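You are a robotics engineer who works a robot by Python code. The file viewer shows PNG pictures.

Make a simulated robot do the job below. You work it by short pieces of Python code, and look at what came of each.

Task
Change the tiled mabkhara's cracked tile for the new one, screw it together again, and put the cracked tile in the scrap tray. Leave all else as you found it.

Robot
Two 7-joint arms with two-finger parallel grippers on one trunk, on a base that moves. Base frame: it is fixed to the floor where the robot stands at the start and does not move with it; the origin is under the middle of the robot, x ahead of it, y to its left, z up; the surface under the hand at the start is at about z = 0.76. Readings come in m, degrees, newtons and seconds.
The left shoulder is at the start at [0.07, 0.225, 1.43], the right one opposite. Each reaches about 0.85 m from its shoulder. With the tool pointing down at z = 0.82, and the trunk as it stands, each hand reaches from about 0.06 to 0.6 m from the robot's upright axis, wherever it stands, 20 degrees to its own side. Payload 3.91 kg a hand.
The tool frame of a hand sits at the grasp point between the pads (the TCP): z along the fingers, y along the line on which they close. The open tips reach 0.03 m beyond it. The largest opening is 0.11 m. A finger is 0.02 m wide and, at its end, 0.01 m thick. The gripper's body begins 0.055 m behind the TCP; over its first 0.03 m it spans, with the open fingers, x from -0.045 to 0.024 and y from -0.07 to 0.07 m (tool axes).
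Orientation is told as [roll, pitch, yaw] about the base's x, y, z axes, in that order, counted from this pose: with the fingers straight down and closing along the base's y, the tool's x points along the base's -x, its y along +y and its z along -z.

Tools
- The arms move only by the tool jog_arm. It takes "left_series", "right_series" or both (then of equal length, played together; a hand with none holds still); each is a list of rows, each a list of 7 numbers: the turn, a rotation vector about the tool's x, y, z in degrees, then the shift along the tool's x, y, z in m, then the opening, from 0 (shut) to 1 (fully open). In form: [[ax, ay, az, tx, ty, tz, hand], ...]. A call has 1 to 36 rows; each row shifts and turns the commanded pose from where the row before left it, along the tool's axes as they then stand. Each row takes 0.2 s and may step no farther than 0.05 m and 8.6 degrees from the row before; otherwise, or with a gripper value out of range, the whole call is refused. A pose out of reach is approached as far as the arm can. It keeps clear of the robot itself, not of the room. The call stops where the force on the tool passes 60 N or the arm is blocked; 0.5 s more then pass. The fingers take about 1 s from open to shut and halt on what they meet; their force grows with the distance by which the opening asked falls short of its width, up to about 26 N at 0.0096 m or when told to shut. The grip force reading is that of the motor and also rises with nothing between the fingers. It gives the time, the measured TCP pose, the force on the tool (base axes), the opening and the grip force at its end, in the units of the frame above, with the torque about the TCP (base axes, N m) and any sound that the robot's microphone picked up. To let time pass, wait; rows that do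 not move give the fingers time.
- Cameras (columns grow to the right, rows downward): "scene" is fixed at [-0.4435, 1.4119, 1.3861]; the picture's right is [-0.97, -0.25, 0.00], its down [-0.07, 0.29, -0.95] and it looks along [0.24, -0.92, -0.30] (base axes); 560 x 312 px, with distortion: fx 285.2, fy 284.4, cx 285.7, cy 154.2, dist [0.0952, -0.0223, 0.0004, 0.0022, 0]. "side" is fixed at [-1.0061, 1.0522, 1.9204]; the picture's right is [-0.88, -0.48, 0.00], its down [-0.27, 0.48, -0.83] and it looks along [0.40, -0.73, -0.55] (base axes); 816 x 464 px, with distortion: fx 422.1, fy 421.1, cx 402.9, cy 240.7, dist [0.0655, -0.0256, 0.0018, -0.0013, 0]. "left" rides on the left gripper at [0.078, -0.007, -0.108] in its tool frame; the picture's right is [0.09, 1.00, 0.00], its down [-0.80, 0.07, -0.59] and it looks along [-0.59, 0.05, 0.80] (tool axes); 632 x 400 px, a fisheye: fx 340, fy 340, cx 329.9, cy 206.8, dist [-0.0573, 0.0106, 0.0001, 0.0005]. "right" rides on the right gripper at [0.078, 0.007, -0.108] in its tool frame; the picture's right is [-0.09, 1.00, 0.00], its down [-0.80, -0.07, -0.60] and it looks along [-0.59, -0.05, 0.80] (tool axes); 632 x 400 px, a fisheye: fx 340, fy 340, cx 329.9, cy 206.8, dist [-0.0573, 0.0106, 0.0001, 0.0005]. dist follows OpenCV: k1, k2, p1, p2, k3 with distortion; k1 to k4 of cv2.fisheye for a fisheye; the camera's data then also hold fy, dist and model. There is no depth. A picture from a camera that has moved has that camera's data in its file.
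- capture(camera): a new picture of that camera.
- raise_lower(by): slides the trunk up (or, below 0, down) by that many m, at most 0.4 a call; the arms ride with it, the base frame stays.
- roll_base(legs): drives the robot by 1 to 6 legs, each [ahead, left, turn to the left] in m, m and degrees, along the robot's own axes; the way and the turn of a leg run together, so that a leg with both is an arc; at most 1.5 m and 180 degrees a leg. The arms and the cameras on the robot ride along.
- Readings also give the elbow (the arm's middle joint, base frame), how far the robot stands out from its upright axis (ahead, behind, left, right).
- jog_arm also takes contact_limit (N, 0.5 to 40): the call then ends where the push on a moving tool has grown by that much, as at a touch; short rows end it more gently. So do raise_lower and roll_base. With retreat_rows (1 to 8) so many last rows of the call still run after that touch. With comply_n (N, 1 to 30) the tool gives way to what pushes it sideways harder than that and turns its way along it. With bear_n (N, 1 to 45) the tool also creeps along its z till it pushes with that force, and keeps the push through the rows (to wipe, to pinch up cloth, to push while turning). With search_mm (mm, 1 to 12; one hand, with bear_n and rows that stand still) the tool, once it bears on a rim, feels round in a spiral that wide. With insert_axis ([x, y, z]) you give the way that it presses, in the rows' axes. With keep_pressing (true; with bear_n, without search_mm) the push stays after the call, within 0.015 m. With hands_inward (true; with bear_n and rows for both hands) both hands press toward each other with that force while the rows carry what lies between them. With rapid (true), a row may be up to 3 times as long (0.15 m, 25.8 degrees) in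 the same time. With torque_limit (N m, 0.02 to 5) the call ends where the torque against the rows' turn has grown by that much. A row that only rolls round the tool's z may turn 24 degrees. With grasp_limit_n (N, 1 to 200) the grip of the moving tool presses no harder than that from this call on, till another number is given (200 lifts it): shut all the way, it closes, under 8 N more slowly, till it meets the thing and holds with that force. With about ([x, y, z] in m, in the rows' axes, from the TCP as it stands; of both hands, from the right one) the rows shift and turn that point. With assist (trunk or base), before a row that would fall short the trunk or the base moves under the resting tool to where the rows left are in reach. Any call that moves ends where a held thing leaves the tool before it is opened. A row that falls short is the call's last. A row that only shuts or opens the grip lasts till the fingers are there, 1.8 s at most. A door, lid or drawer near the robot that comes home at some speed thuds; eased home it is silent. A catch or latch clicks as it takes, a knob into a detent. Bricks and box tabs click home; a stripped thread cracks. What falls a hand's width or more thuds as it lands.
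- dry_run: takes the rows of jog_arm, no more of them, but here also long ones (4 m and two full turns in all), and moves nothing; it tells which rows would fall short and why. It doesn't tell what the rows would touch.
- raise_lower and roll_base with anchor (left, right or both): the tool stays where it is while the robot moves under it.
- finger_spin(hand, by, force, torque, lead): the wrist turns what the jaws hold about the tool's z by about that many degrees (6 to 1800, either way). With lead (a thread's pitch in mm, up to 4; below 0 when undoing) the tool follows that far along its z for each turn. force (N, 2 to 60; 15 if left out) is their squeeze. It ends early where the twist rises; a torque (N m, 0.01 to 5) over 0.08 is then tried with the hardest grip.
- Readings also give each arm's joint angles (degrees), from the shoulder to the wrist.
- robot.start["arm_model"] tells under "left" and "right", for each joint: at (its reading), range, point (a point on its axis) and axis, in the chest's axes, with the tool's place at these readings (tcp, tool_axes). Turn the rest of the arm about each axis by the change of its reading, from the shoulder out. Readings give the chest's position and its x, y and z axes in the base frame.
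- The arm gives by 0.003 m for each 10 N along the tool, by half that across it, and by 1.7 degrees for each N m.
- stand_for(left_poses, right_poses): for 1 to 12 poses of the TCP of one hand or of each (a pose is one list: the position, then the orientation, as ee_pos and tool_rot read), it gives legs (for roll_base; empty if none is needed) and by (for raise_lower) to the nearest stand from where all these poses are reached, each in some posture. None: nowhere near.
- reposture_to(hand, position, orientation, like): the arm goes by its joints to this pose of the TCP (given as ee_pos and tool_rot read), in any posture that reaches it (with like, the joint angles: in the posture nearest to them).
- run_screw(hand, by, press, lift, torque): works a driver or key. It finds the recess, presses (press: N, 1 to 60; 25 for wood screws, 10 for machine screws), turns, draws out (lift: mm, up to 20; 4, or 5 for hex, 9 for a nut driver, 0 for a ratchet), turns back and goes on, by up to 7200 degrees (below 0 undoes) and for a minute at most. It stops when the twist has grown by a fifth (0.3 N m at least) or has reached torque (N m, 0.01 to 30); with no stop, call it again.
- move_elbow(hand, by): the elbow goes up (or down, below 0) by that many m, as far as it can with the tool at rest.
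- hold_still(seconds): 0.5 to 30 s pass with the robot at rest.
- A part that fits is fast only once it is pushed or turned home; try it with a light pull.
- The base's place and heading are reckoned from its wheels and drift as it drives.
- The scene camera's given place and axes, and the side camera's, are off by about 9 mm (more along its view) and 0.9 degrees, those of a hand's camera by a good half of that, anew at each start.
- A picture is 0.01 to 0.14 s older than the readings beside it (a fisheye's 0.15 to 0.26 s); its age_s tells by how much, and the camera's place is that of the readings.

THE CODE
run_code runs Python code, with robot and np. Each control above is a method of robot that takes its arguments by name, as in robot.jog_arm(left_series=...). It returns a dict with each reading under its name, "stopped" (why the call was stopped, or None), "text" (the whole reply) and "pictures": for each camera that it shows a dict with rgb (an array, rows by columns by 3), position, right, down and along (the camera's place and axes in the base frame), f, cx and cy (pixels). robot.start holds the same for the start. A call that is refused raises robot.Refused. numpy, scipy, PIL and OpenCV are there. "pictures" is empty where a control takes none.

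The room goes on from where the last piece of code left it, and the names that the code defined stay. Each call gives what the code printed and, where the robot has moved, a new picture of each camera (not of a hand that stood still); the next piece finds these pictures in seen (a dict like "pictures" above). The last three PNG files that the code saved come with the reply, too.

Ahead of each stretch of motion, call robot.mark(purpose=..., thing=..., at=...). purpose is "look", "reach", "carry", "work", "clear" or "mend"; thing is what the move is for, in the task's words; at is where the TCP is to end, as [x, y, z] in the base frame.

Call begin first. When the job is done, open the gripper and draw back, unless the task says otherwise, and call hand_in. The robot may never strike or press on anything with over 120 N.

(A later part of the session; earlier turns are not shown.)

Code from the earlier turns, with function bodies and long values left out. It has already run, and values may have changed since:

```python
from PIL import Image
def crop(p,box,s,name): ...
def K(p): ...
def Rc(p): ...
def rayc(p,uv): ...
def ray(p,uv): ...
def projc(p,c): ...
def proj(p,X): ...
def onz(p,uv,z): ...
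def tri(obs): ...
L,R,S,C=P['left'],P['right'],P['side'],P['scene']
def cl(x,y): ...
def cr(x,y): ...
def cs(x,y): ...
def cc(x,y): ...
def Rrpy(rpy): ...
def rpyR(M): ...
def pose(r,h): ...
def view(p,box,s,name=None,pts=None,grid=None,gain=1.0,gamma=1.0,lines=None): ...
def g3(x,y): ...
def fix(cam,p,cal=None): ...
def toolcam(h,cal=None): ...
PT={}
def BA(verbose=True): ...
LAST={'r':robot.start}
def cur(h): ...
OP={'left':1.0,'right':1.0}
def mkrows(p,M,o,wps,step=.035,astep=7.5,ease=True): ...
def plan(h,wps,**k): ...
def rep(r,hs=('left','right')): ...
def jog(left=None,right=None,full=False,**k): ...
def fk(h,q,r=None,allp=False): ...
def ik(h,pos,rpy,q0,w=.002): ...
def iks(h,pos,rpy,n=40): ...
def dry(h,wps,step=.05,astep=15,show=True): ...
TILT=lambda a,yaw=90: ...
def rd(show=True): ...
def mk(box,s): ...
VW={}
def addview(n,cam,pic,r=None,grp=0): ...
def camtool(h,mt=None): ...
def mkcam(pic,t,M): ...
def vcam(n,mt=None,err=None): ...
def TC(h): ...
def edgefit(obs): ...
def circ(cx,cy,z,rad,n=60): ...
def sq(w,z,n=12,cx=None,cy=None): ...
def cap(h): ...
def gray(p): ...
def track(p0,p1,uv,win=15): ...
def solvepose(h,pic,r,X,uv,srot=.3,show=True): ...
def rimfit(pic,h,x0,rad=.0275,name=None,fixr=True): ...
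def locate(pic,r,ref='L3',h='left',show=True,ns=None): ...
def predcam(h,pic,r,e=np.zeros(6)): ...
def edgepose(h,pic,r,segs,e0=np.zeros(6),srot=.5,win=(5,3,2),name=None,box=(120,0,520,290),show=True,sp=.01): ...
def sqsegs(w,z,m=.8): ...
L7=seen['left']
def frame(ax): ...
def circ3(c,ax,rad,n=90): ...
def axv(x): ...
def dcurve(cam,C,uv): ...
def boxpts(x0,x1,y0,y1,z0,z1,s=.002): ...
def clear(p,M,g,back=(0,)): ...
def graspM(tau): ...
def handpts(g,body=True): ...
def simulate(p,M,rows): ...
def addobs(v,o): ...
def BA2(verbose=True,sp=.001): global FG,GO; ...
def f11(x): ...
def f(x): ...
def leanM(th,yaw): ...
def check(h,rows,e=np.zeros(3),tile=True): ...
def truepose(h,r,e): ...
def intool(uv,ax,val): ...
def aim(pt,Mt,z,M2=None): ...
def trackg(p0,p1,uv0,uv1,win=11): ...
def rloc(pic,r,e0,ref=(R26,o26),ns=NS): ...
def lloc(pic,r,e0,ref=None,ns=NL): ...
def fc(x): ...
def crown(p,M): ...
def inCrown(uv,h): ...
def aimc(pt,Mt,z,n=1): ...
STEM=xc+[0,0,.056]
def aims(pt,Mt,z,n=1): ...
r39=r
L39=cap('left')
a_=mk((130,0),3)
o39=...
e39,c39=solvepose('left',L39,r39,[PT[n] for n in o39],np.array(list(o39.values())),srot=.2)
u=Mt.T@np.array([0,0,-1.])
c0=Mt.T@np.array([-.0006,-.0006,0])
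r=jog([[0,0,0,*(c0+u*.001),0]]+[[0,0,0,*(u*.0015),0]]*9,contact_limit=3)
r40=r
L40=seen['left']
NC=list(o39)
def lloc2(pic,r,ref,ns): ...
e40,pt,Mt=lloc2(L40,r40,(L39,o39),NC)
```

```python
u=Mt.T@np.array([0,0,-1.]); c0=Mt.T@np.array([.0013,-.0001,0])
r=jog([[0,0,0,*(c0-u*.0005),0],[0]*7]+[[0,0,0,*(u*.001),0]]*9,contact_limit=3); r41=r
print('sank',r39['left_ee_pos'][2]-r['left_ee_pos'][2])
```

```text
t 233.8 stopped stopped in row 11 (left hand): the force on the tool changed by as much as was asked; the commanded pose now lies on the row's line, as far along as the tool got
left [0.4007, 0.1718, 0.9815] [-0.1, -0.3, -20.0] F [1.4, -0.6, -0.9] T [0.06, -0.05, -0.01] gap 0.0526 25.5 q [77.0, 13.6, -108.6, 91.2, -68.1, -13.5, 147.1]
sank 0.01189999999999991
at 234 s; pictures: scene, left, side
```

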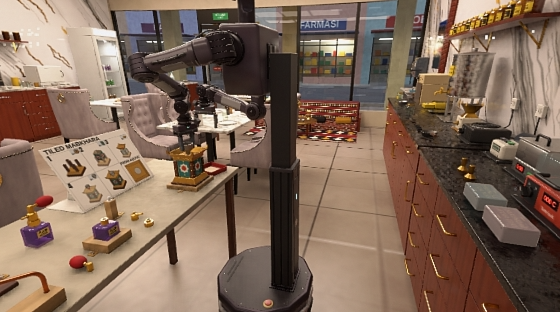

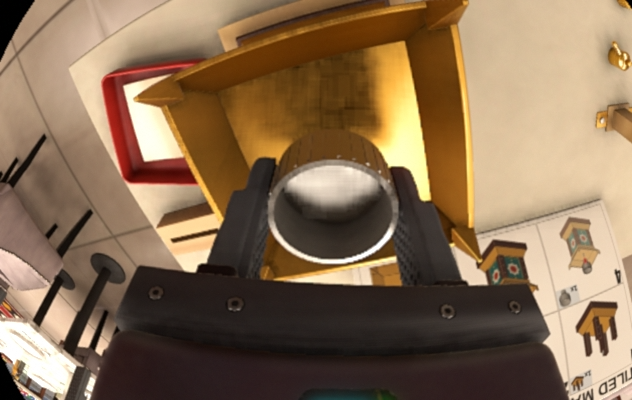

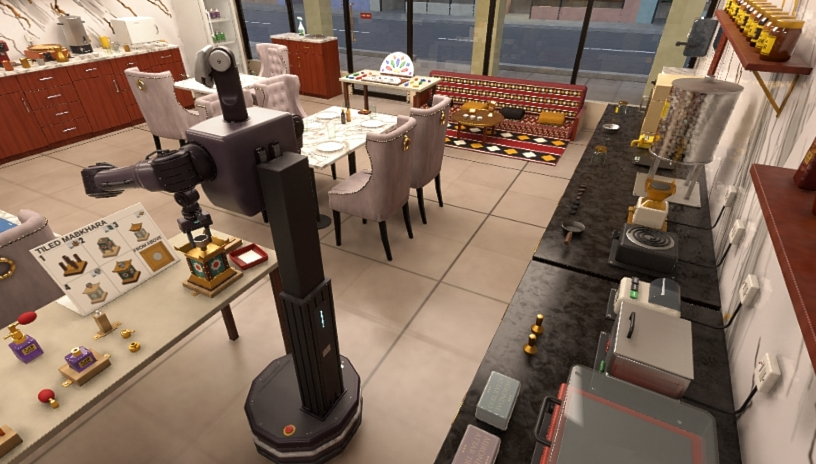

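```python
rows=[[0,0,20,0,0,0,0]]*14
print(robot.dry_run(left_series=rows)['text'])
robot.mark(purpose='work',thing="mabkhara's cup",at=[.4,.172,.977])
r=jog(rows,bear_n=4,torque_limit=.3,full=True); r42=r
```

```text
every row is in reach
t: 237.0
left_ee_pos: [0.4006, 0.1724, 0.9799]
left_tool_rot: [-0.1, 0.2, 60.2]
left_force: [0.5, 3.1, 3.1]
left_torque: [-0.04, 0.27, 0.01]
left_finger_gap: 0.0526
left_finger_force: 26.1
left_joint angles: [105.8, -9.6, -147.7, 97.0, -28.7, 9.2, -106.3]
left_elbow: [0.3553, 0.3248, 1.4888]
right_ee_pos: [0.4535, -0.1202, 1.0293]
right_tool_rot: [0.0, 0.1, -89.9]
right_force: [-0.9, 0.0, -0.6]
right_torque: [-0.01, 0.01, 0.02]
right_finger_gap: 0.1099
right_finger_force: 0.0
right_joint angles: [3.4, -2.3, 11.8, 105.4, -9.0, -108.3, 86.8]
right_elbow: [0.1071, -0.0536, 1.1255]
left joints allow a turn about the tool's z of: [60.0, -310.0]
trunk travel left (down, up): [-0.92, 0.02]
robot x, y, heading: [-0.0028, 0.1592, 0.2]
stands out: [0.523, 0.265, 0.288, 0.326]
chest position: [0.0048, 0.1599, 1.426]
chest axes: [[1.0, 0.0007, -0.0037], [-0.0007, 1.0, 0.0004], [0.0037, -0.0003, 1.0]]
at 237 s; pictures: scene, left, side
```

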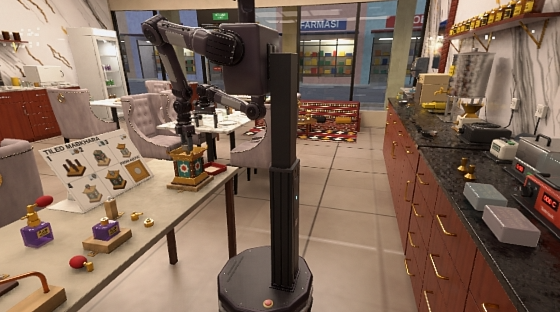

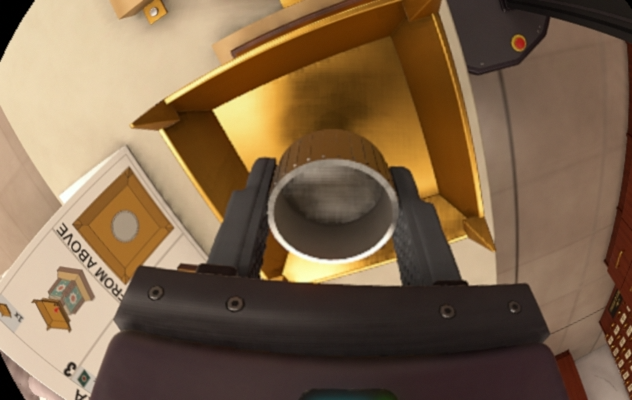

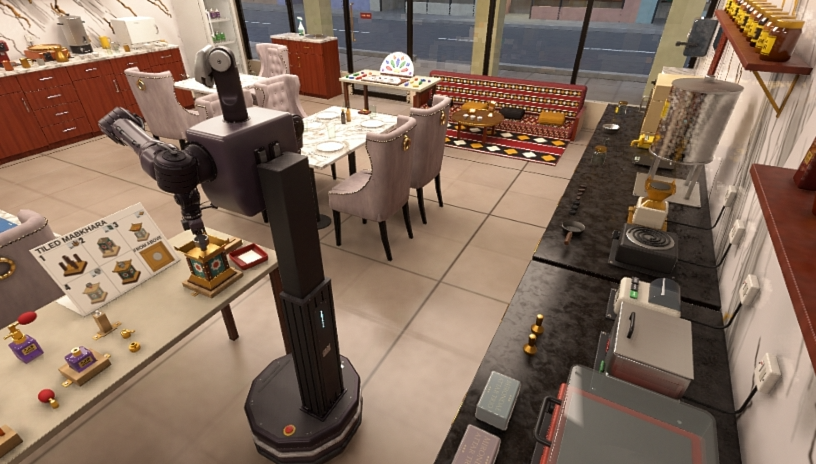

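```python
robot.mark(purpose='work',thing="mabkhara's cup",at=[.4,.172,.976])
r=robot.finger_spin(hand='left',by=1800,force=15,torque=0.6,lead=1.4); LAST['r']=r; print(r['text']); r43=r
```

```text
t: 304.3
left_ee_pos: [0.4004, 0.1723, 0.9761]
left_tool_rot: [0.2, 0.2, 19.7]
left_force: [0.2, 0.1, -0.5]
left_mean force: [0.29, 0.17, -0.24]
left_torque: [0.0, -0.01, 0.0]
left_finger_gap: 0.0673
left_finger_force: 0.0
left_joint angles: [87.1, 7.9, -122.8, 92.3, -57.0, -4.2, -166.4]
left_elbow: [0.3663, 0.4098, 1.3997]
right_ee_pos: [0.4534, -0.1205, 1.0292]
right_tool_rot: [0.0, 0.1, -89.9]
right_force: [0.3, 0.6, 0.1]
right_mean force: [-0.25, 0.32, -0.01]
right_torque: [-0.02, -0.02, -0.01]
right_finger_gap: 0.1099
right_finger_force: 0.2
right_joint angles: [3.4, -2.3, 11.8, 105.4, -9.0, -108.3, 86.8]
right_elbow: [0.1071, -0.0536, 1.1255]
trunk travel left (down, up): [-0.92, 0.02]
robot x, y, heading: [-0.0029, 0.1592, 0.2]
stands out: [0.523, 0.265, 0.318, 0.326]
chest position: [0.0048, 0.1594, 1.4263]
chest axes: [[1.0, 0.0007, -0.0037], [-0.0007, 1.0, 0.0007], [0.0037, -0.0007, 1.0]]
fingers rolled: 1120.0
strokes: 7
at 304 s; pictures: scene, left, side
```

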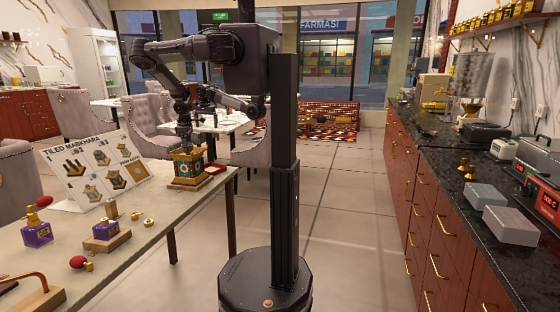

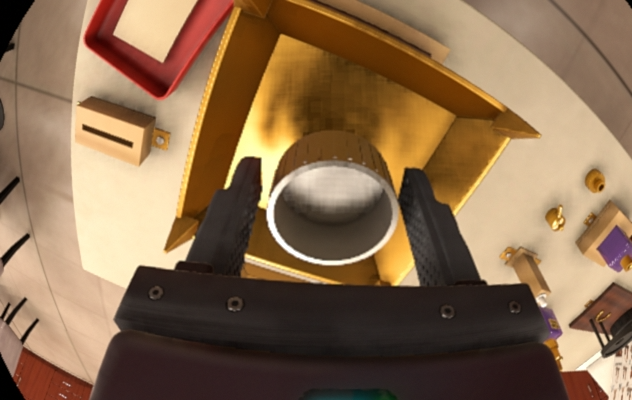

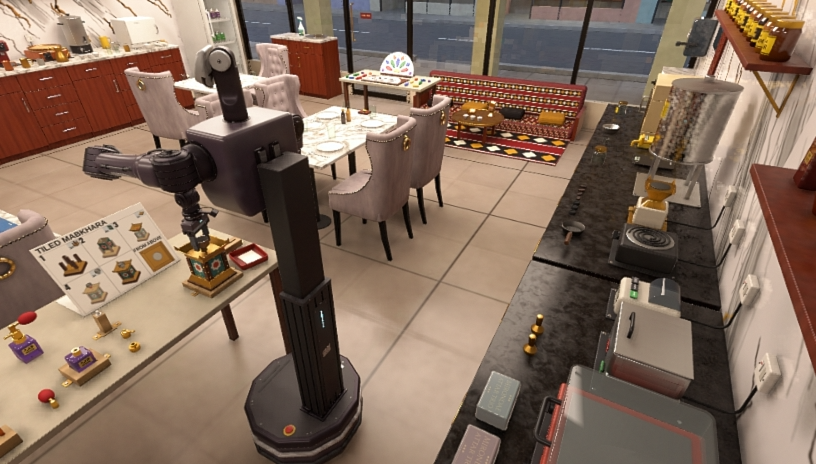

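```python
x=rimfit(seen['left'],'left',[0,0,-.003],rad=.0274); p,M=cur('left'); print(p+M@x)
r=robot.finger_spin(hand='left',by=900,force=15,torque=0.6,lead=1.4); LAST['r']=r; print(r['text']); r44=r
```

```text
rim in tool mm [-0.37 -0.02 -2.2 ] 72 rms 0.11795213810505101
[0.4008 0.1724 0.9783]
t: 327.7
left_ee_pos: [0.4001, 0.1726, 0.9759]
left_tool_rot: [0.0, -0.1, 98.0]
left_force: [-0.5, 0.1, 0.1]
left_mean force: [0.17, -0.14, -0.3]
left_torque: [-0.02, 0.03, 0.02]
left_finger_gap: 0.067
left_finger_force: 0.1
left_joint angles: [75.1, 13.6, -107.2, 89.8, -69.3, -14.6, -96.2]
left_elbow: [0.3554, 0.4394, 1.3435]
right_ee_pos: [0.4534, -0.1204, 1.0292]
right_tool_rot: [0.0, 0.1, -89.9]
right_force: [0.7, 0.5, -0.6]
right_mean force: [-0.03, -0.13, 0.24]
right_torque: [0.0, 0.01, 0.01]
right_finger_gap: 0.1099
right_finger_force: 0.1
right_joint angles: [3.4, -2.3, 11.8, 105.4, -9.0, -108.3, 86.8]
right_elbow: [0.1071, -0.0536, 1.1255]
trunk travel left (down, up): [-0.921, 0.019]
robot x, y, heading: [-0.0029, 0.1592, 0.2]
stands out: [0.523, 0.265, 0.345, 0.326]
chest position: [0.0048, 0.1596, 1.4263]
chest axes: [[1.0, 0.0007, -0.0037], [-0.0007, 1.0, 0.0006], [0.0037, -0.0006, 1.0]]
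fingers rolled: 108.0
strokes: 3
stopped: the twist at the wrist rose to the torque asked for
at 328 s; pictures: scene, left, side
```

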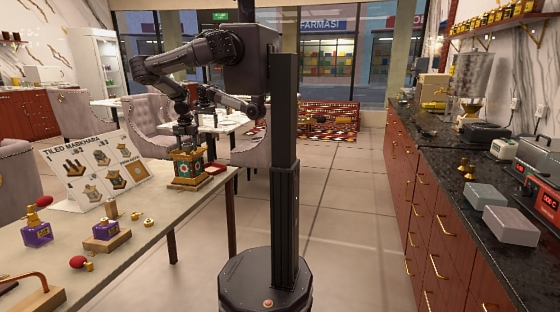

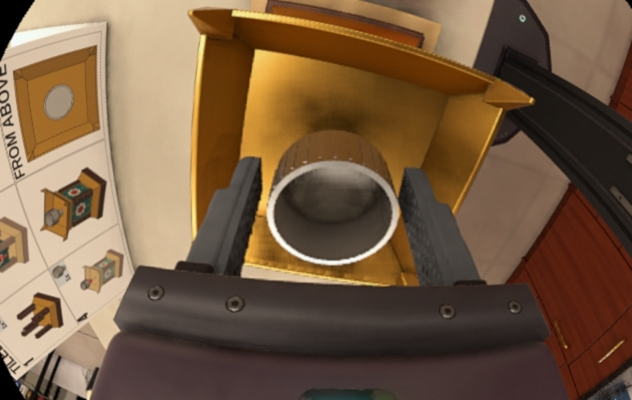

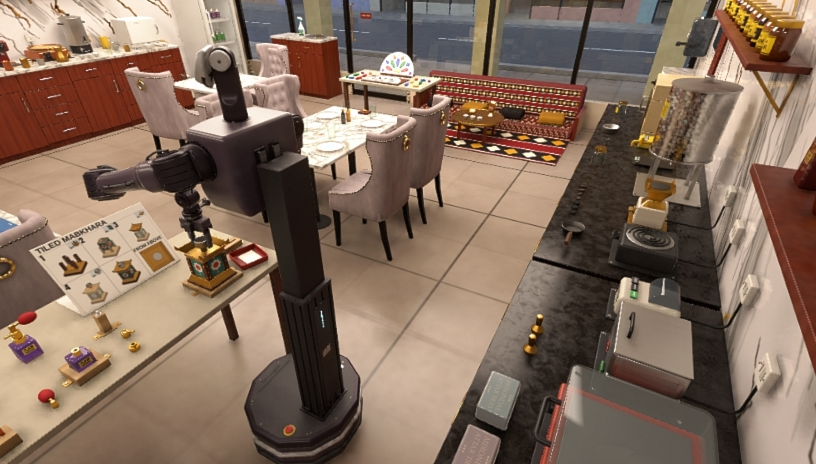

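```python
L44=seen['left']; c=predcam('left',L44,r44)
ns=['sp_pm','sp_mm','fl_pm','fl_mm','fl_mp','fl_pp','b_mm','rc_mm']
view(L44,(170,0,550,290),4,'a.png',pts=proj(c,[PT[n] for n in ns]),gamma=.8)
x=rimfit(L44,'left',[0,0,-.003],rad=.0274); p,M=cur('left'); print(p+M@x, proj(c,[PT[n] for n in ns]).round(1).tolist())
```

```text
rim in tool mm [-0.53  0.07 -1.9 ] 72 rms 0.11686976412693222
[0.4    0.1731 0.9778] [[185.7, 11.8], [532.5, 97.4], [252.6, 47.9], [447.8, 92.8], [390.4, 237.8], [234.5, 211.5], [441.4, 23.6], [424.4, 34.2]]
at 328 s; pictures: a.png
```

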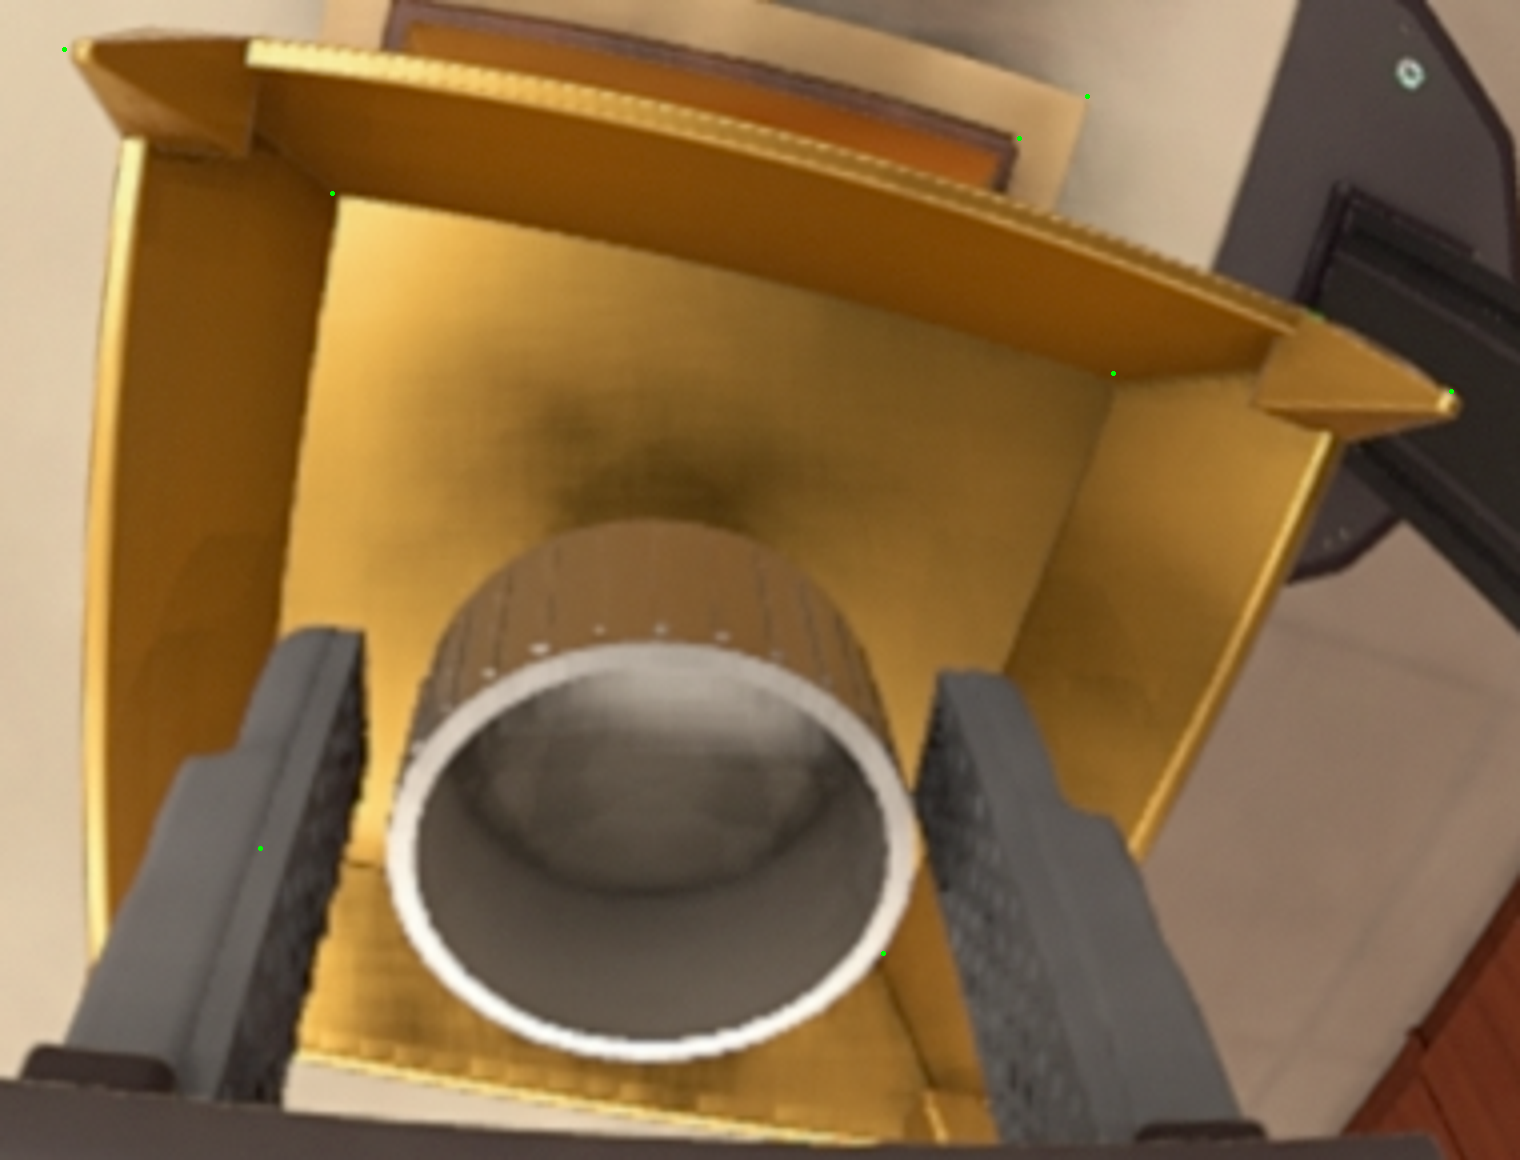

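```python
a_=mk((170,0),4)
o44={'sp_pm':a_(82,50),'sp_mm':a_(1448,405),'fl_pm':a_(338,196),'fl_mm':a_(1114,381)}
e,c=solvepose('left',L44,r44,[PT[n] for n in o44],np.array(list(o44.values())),srot=1); a,b=truepose('left',r44,e); print('rim rel. to top',a+b@x)
p,M=cur('left'); OP['left']=.61
rows=plan('left',[(p+[0,0,.015],None,.7,1),(p+[0,.005,.065],None,.9,2),((.39,.30,1.09),None,1,4),((.385,.37,1.10),None,1,3)])
t=robot.dry_run(left_series=rows)['text']; print(t)
if t.startswith('every'):
    robot.mark(purpose='clear',thing="mabkhara's cup",at=[.385,.37,1.10])
    r=jog(rows+[[0]*6+[1]]*2,full=True)
    S9,C9=cap('side'),cap('scene')
    im=Image.new('RGB',(1500,700)); im.paste(view(S,(165,210,275,305),7),(0,0)); im.paste(view(S9,(165,210,275,305),7),(750,0)); im.save('a.png')
    im=Image.new('RGB',(1500,640)); im.paste(view(C,(155,135,235,200),9),(0,0)); im.paste(view(C9,(155,135,235,200),9),(750,0)); im.save('b.png')
```

```text
left true-reading mm [ 0.9 -0.9  1.1] deg [0.05 0.53 0.67] res [-0.2, 0.0, 0.2, -0.1, 0.6, -0.0, -0.4, 0.1]
rim rel. to top [0.4008 0.1722 0.9789]
every row is in reach
t: 331.2
left_ee_pos: [0.3857, 0.3725, 1.1003]
left_tool_rot: [-0.1, 0.1, 98.1]
left_force: [-0.7, -0.7, 0.3]
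left_mean force: [-0.04, -0.14, 0.08]
left_torque: [0.08, 0.01, 0.04]
left_finger_gap: 0.1074
left_finger_force: 0.1
left_joint angles: [100.6, 53.6, -115.3, 121.4, -72.3, -3.5, -106.1]
left_elbow: [0.2615, 0.6186, 1.4515]
right_ee_pos: [0.4529, -0.1195, 1.0285]
right_tool_rot: [0.0, 0.1, -89.9]
right_force: [0.7, 0.2, -0.5]
right_mean force: [-0.07, 0.14, -0.13]
right_torque: [-0.02, -0.01, 0.01]
right_finger_gap: 0.1099
right_finger_force: 0.0
right_joint angles: [3.4, -2.3, 11.7, 105.3, -8.9, -108.2, 86.8]
right_elbow: [0.1096, -0.0568, 1.1277]
left joints allow a turn about the tool's z of: [70.0, -280.0]
trunk travel left (down, up): [-0.921, 0.019]
robot x, y, heading: [-0.0029, 0.1592, 0.2]
stands out: [0.523, 0.265, 0.53, 0.324]
chest position: [0.0062, 0.1603, 1.4253]
chest axes: [[1.0, 0.0007, -0.0034], [-0.0007, 1.0, -0.0005], [0.0034, 0.0005, 1.0]]
at 331 s; pictures: scene, left, side, a.png, b.png
```

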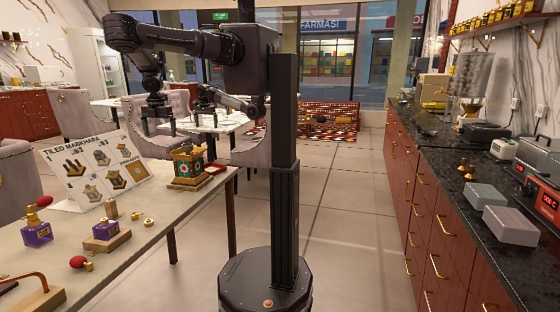

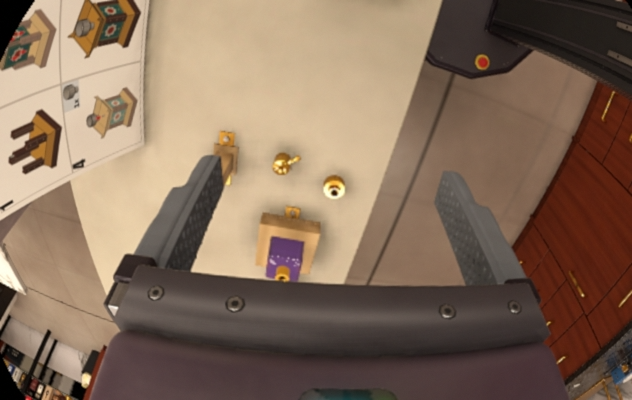

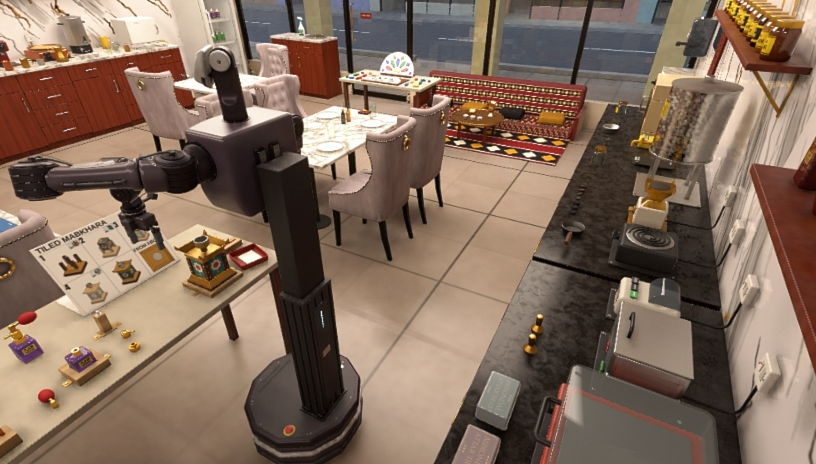

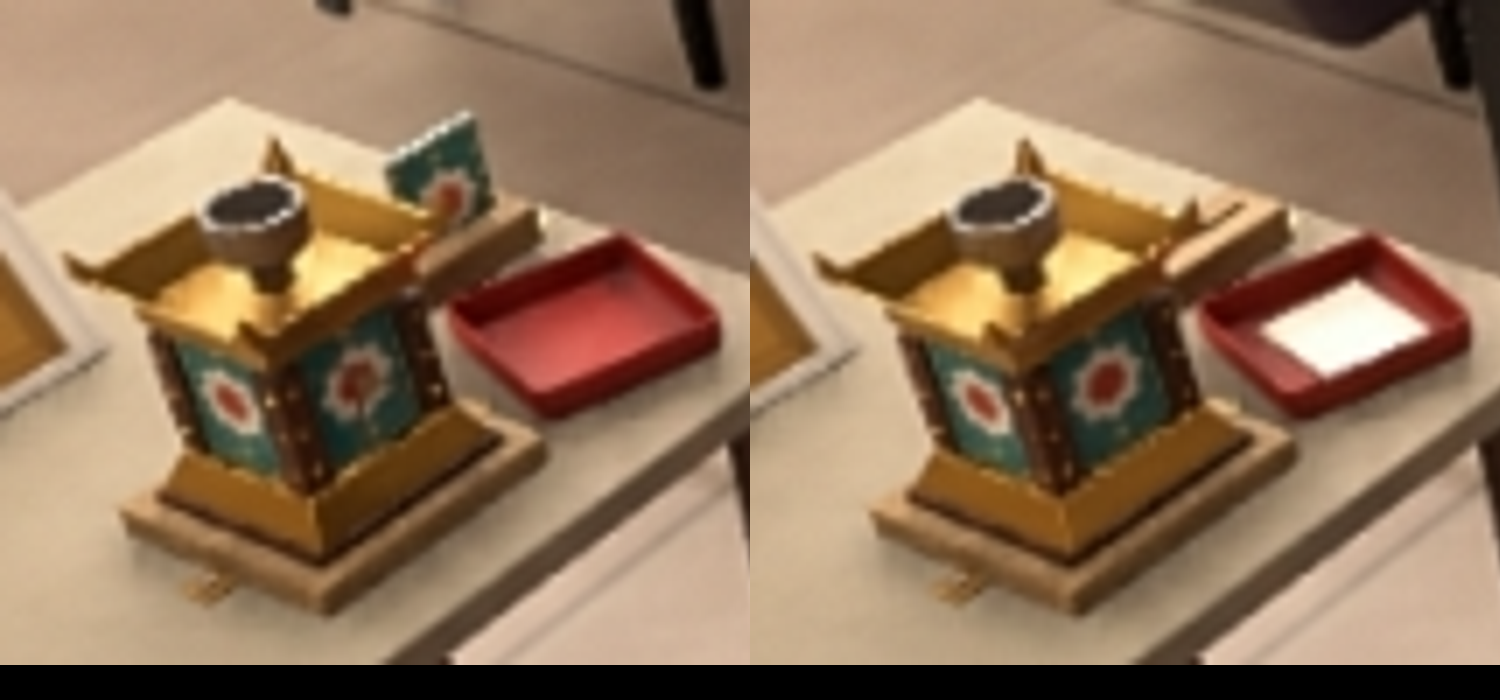

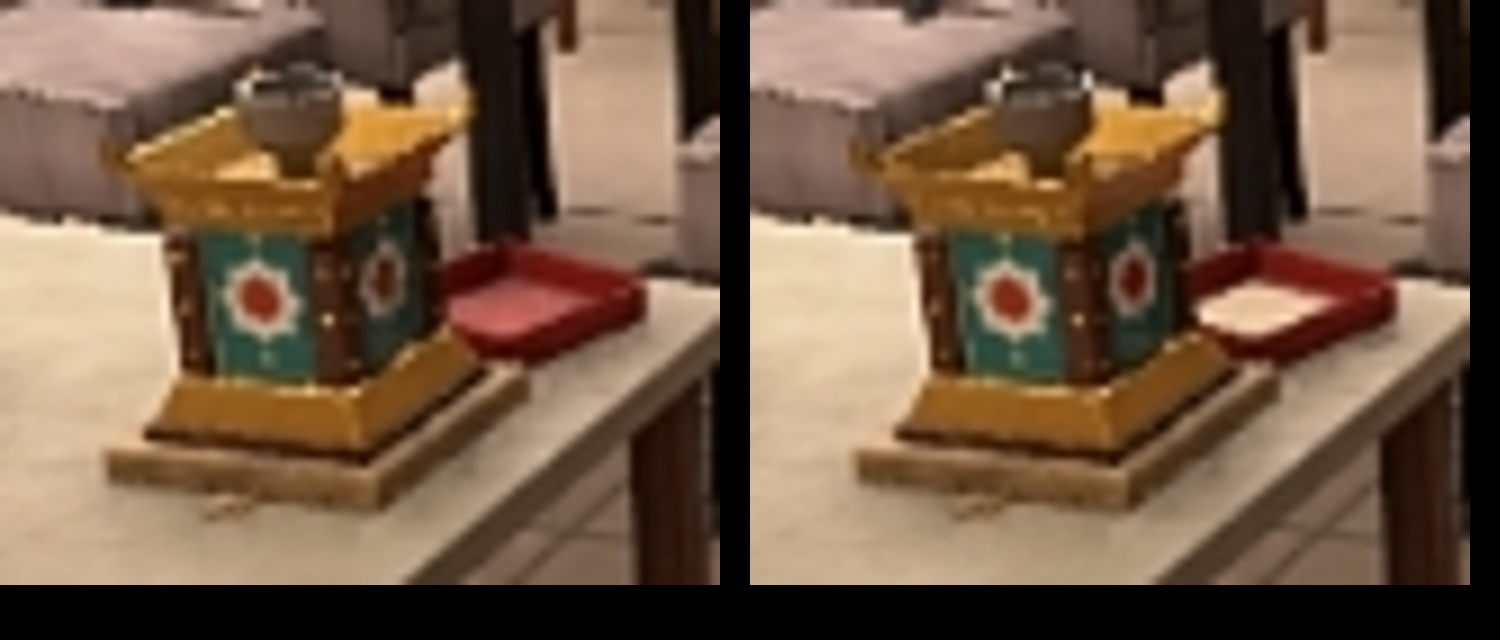

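Request:
hand_in()

```text
Handed in.
```

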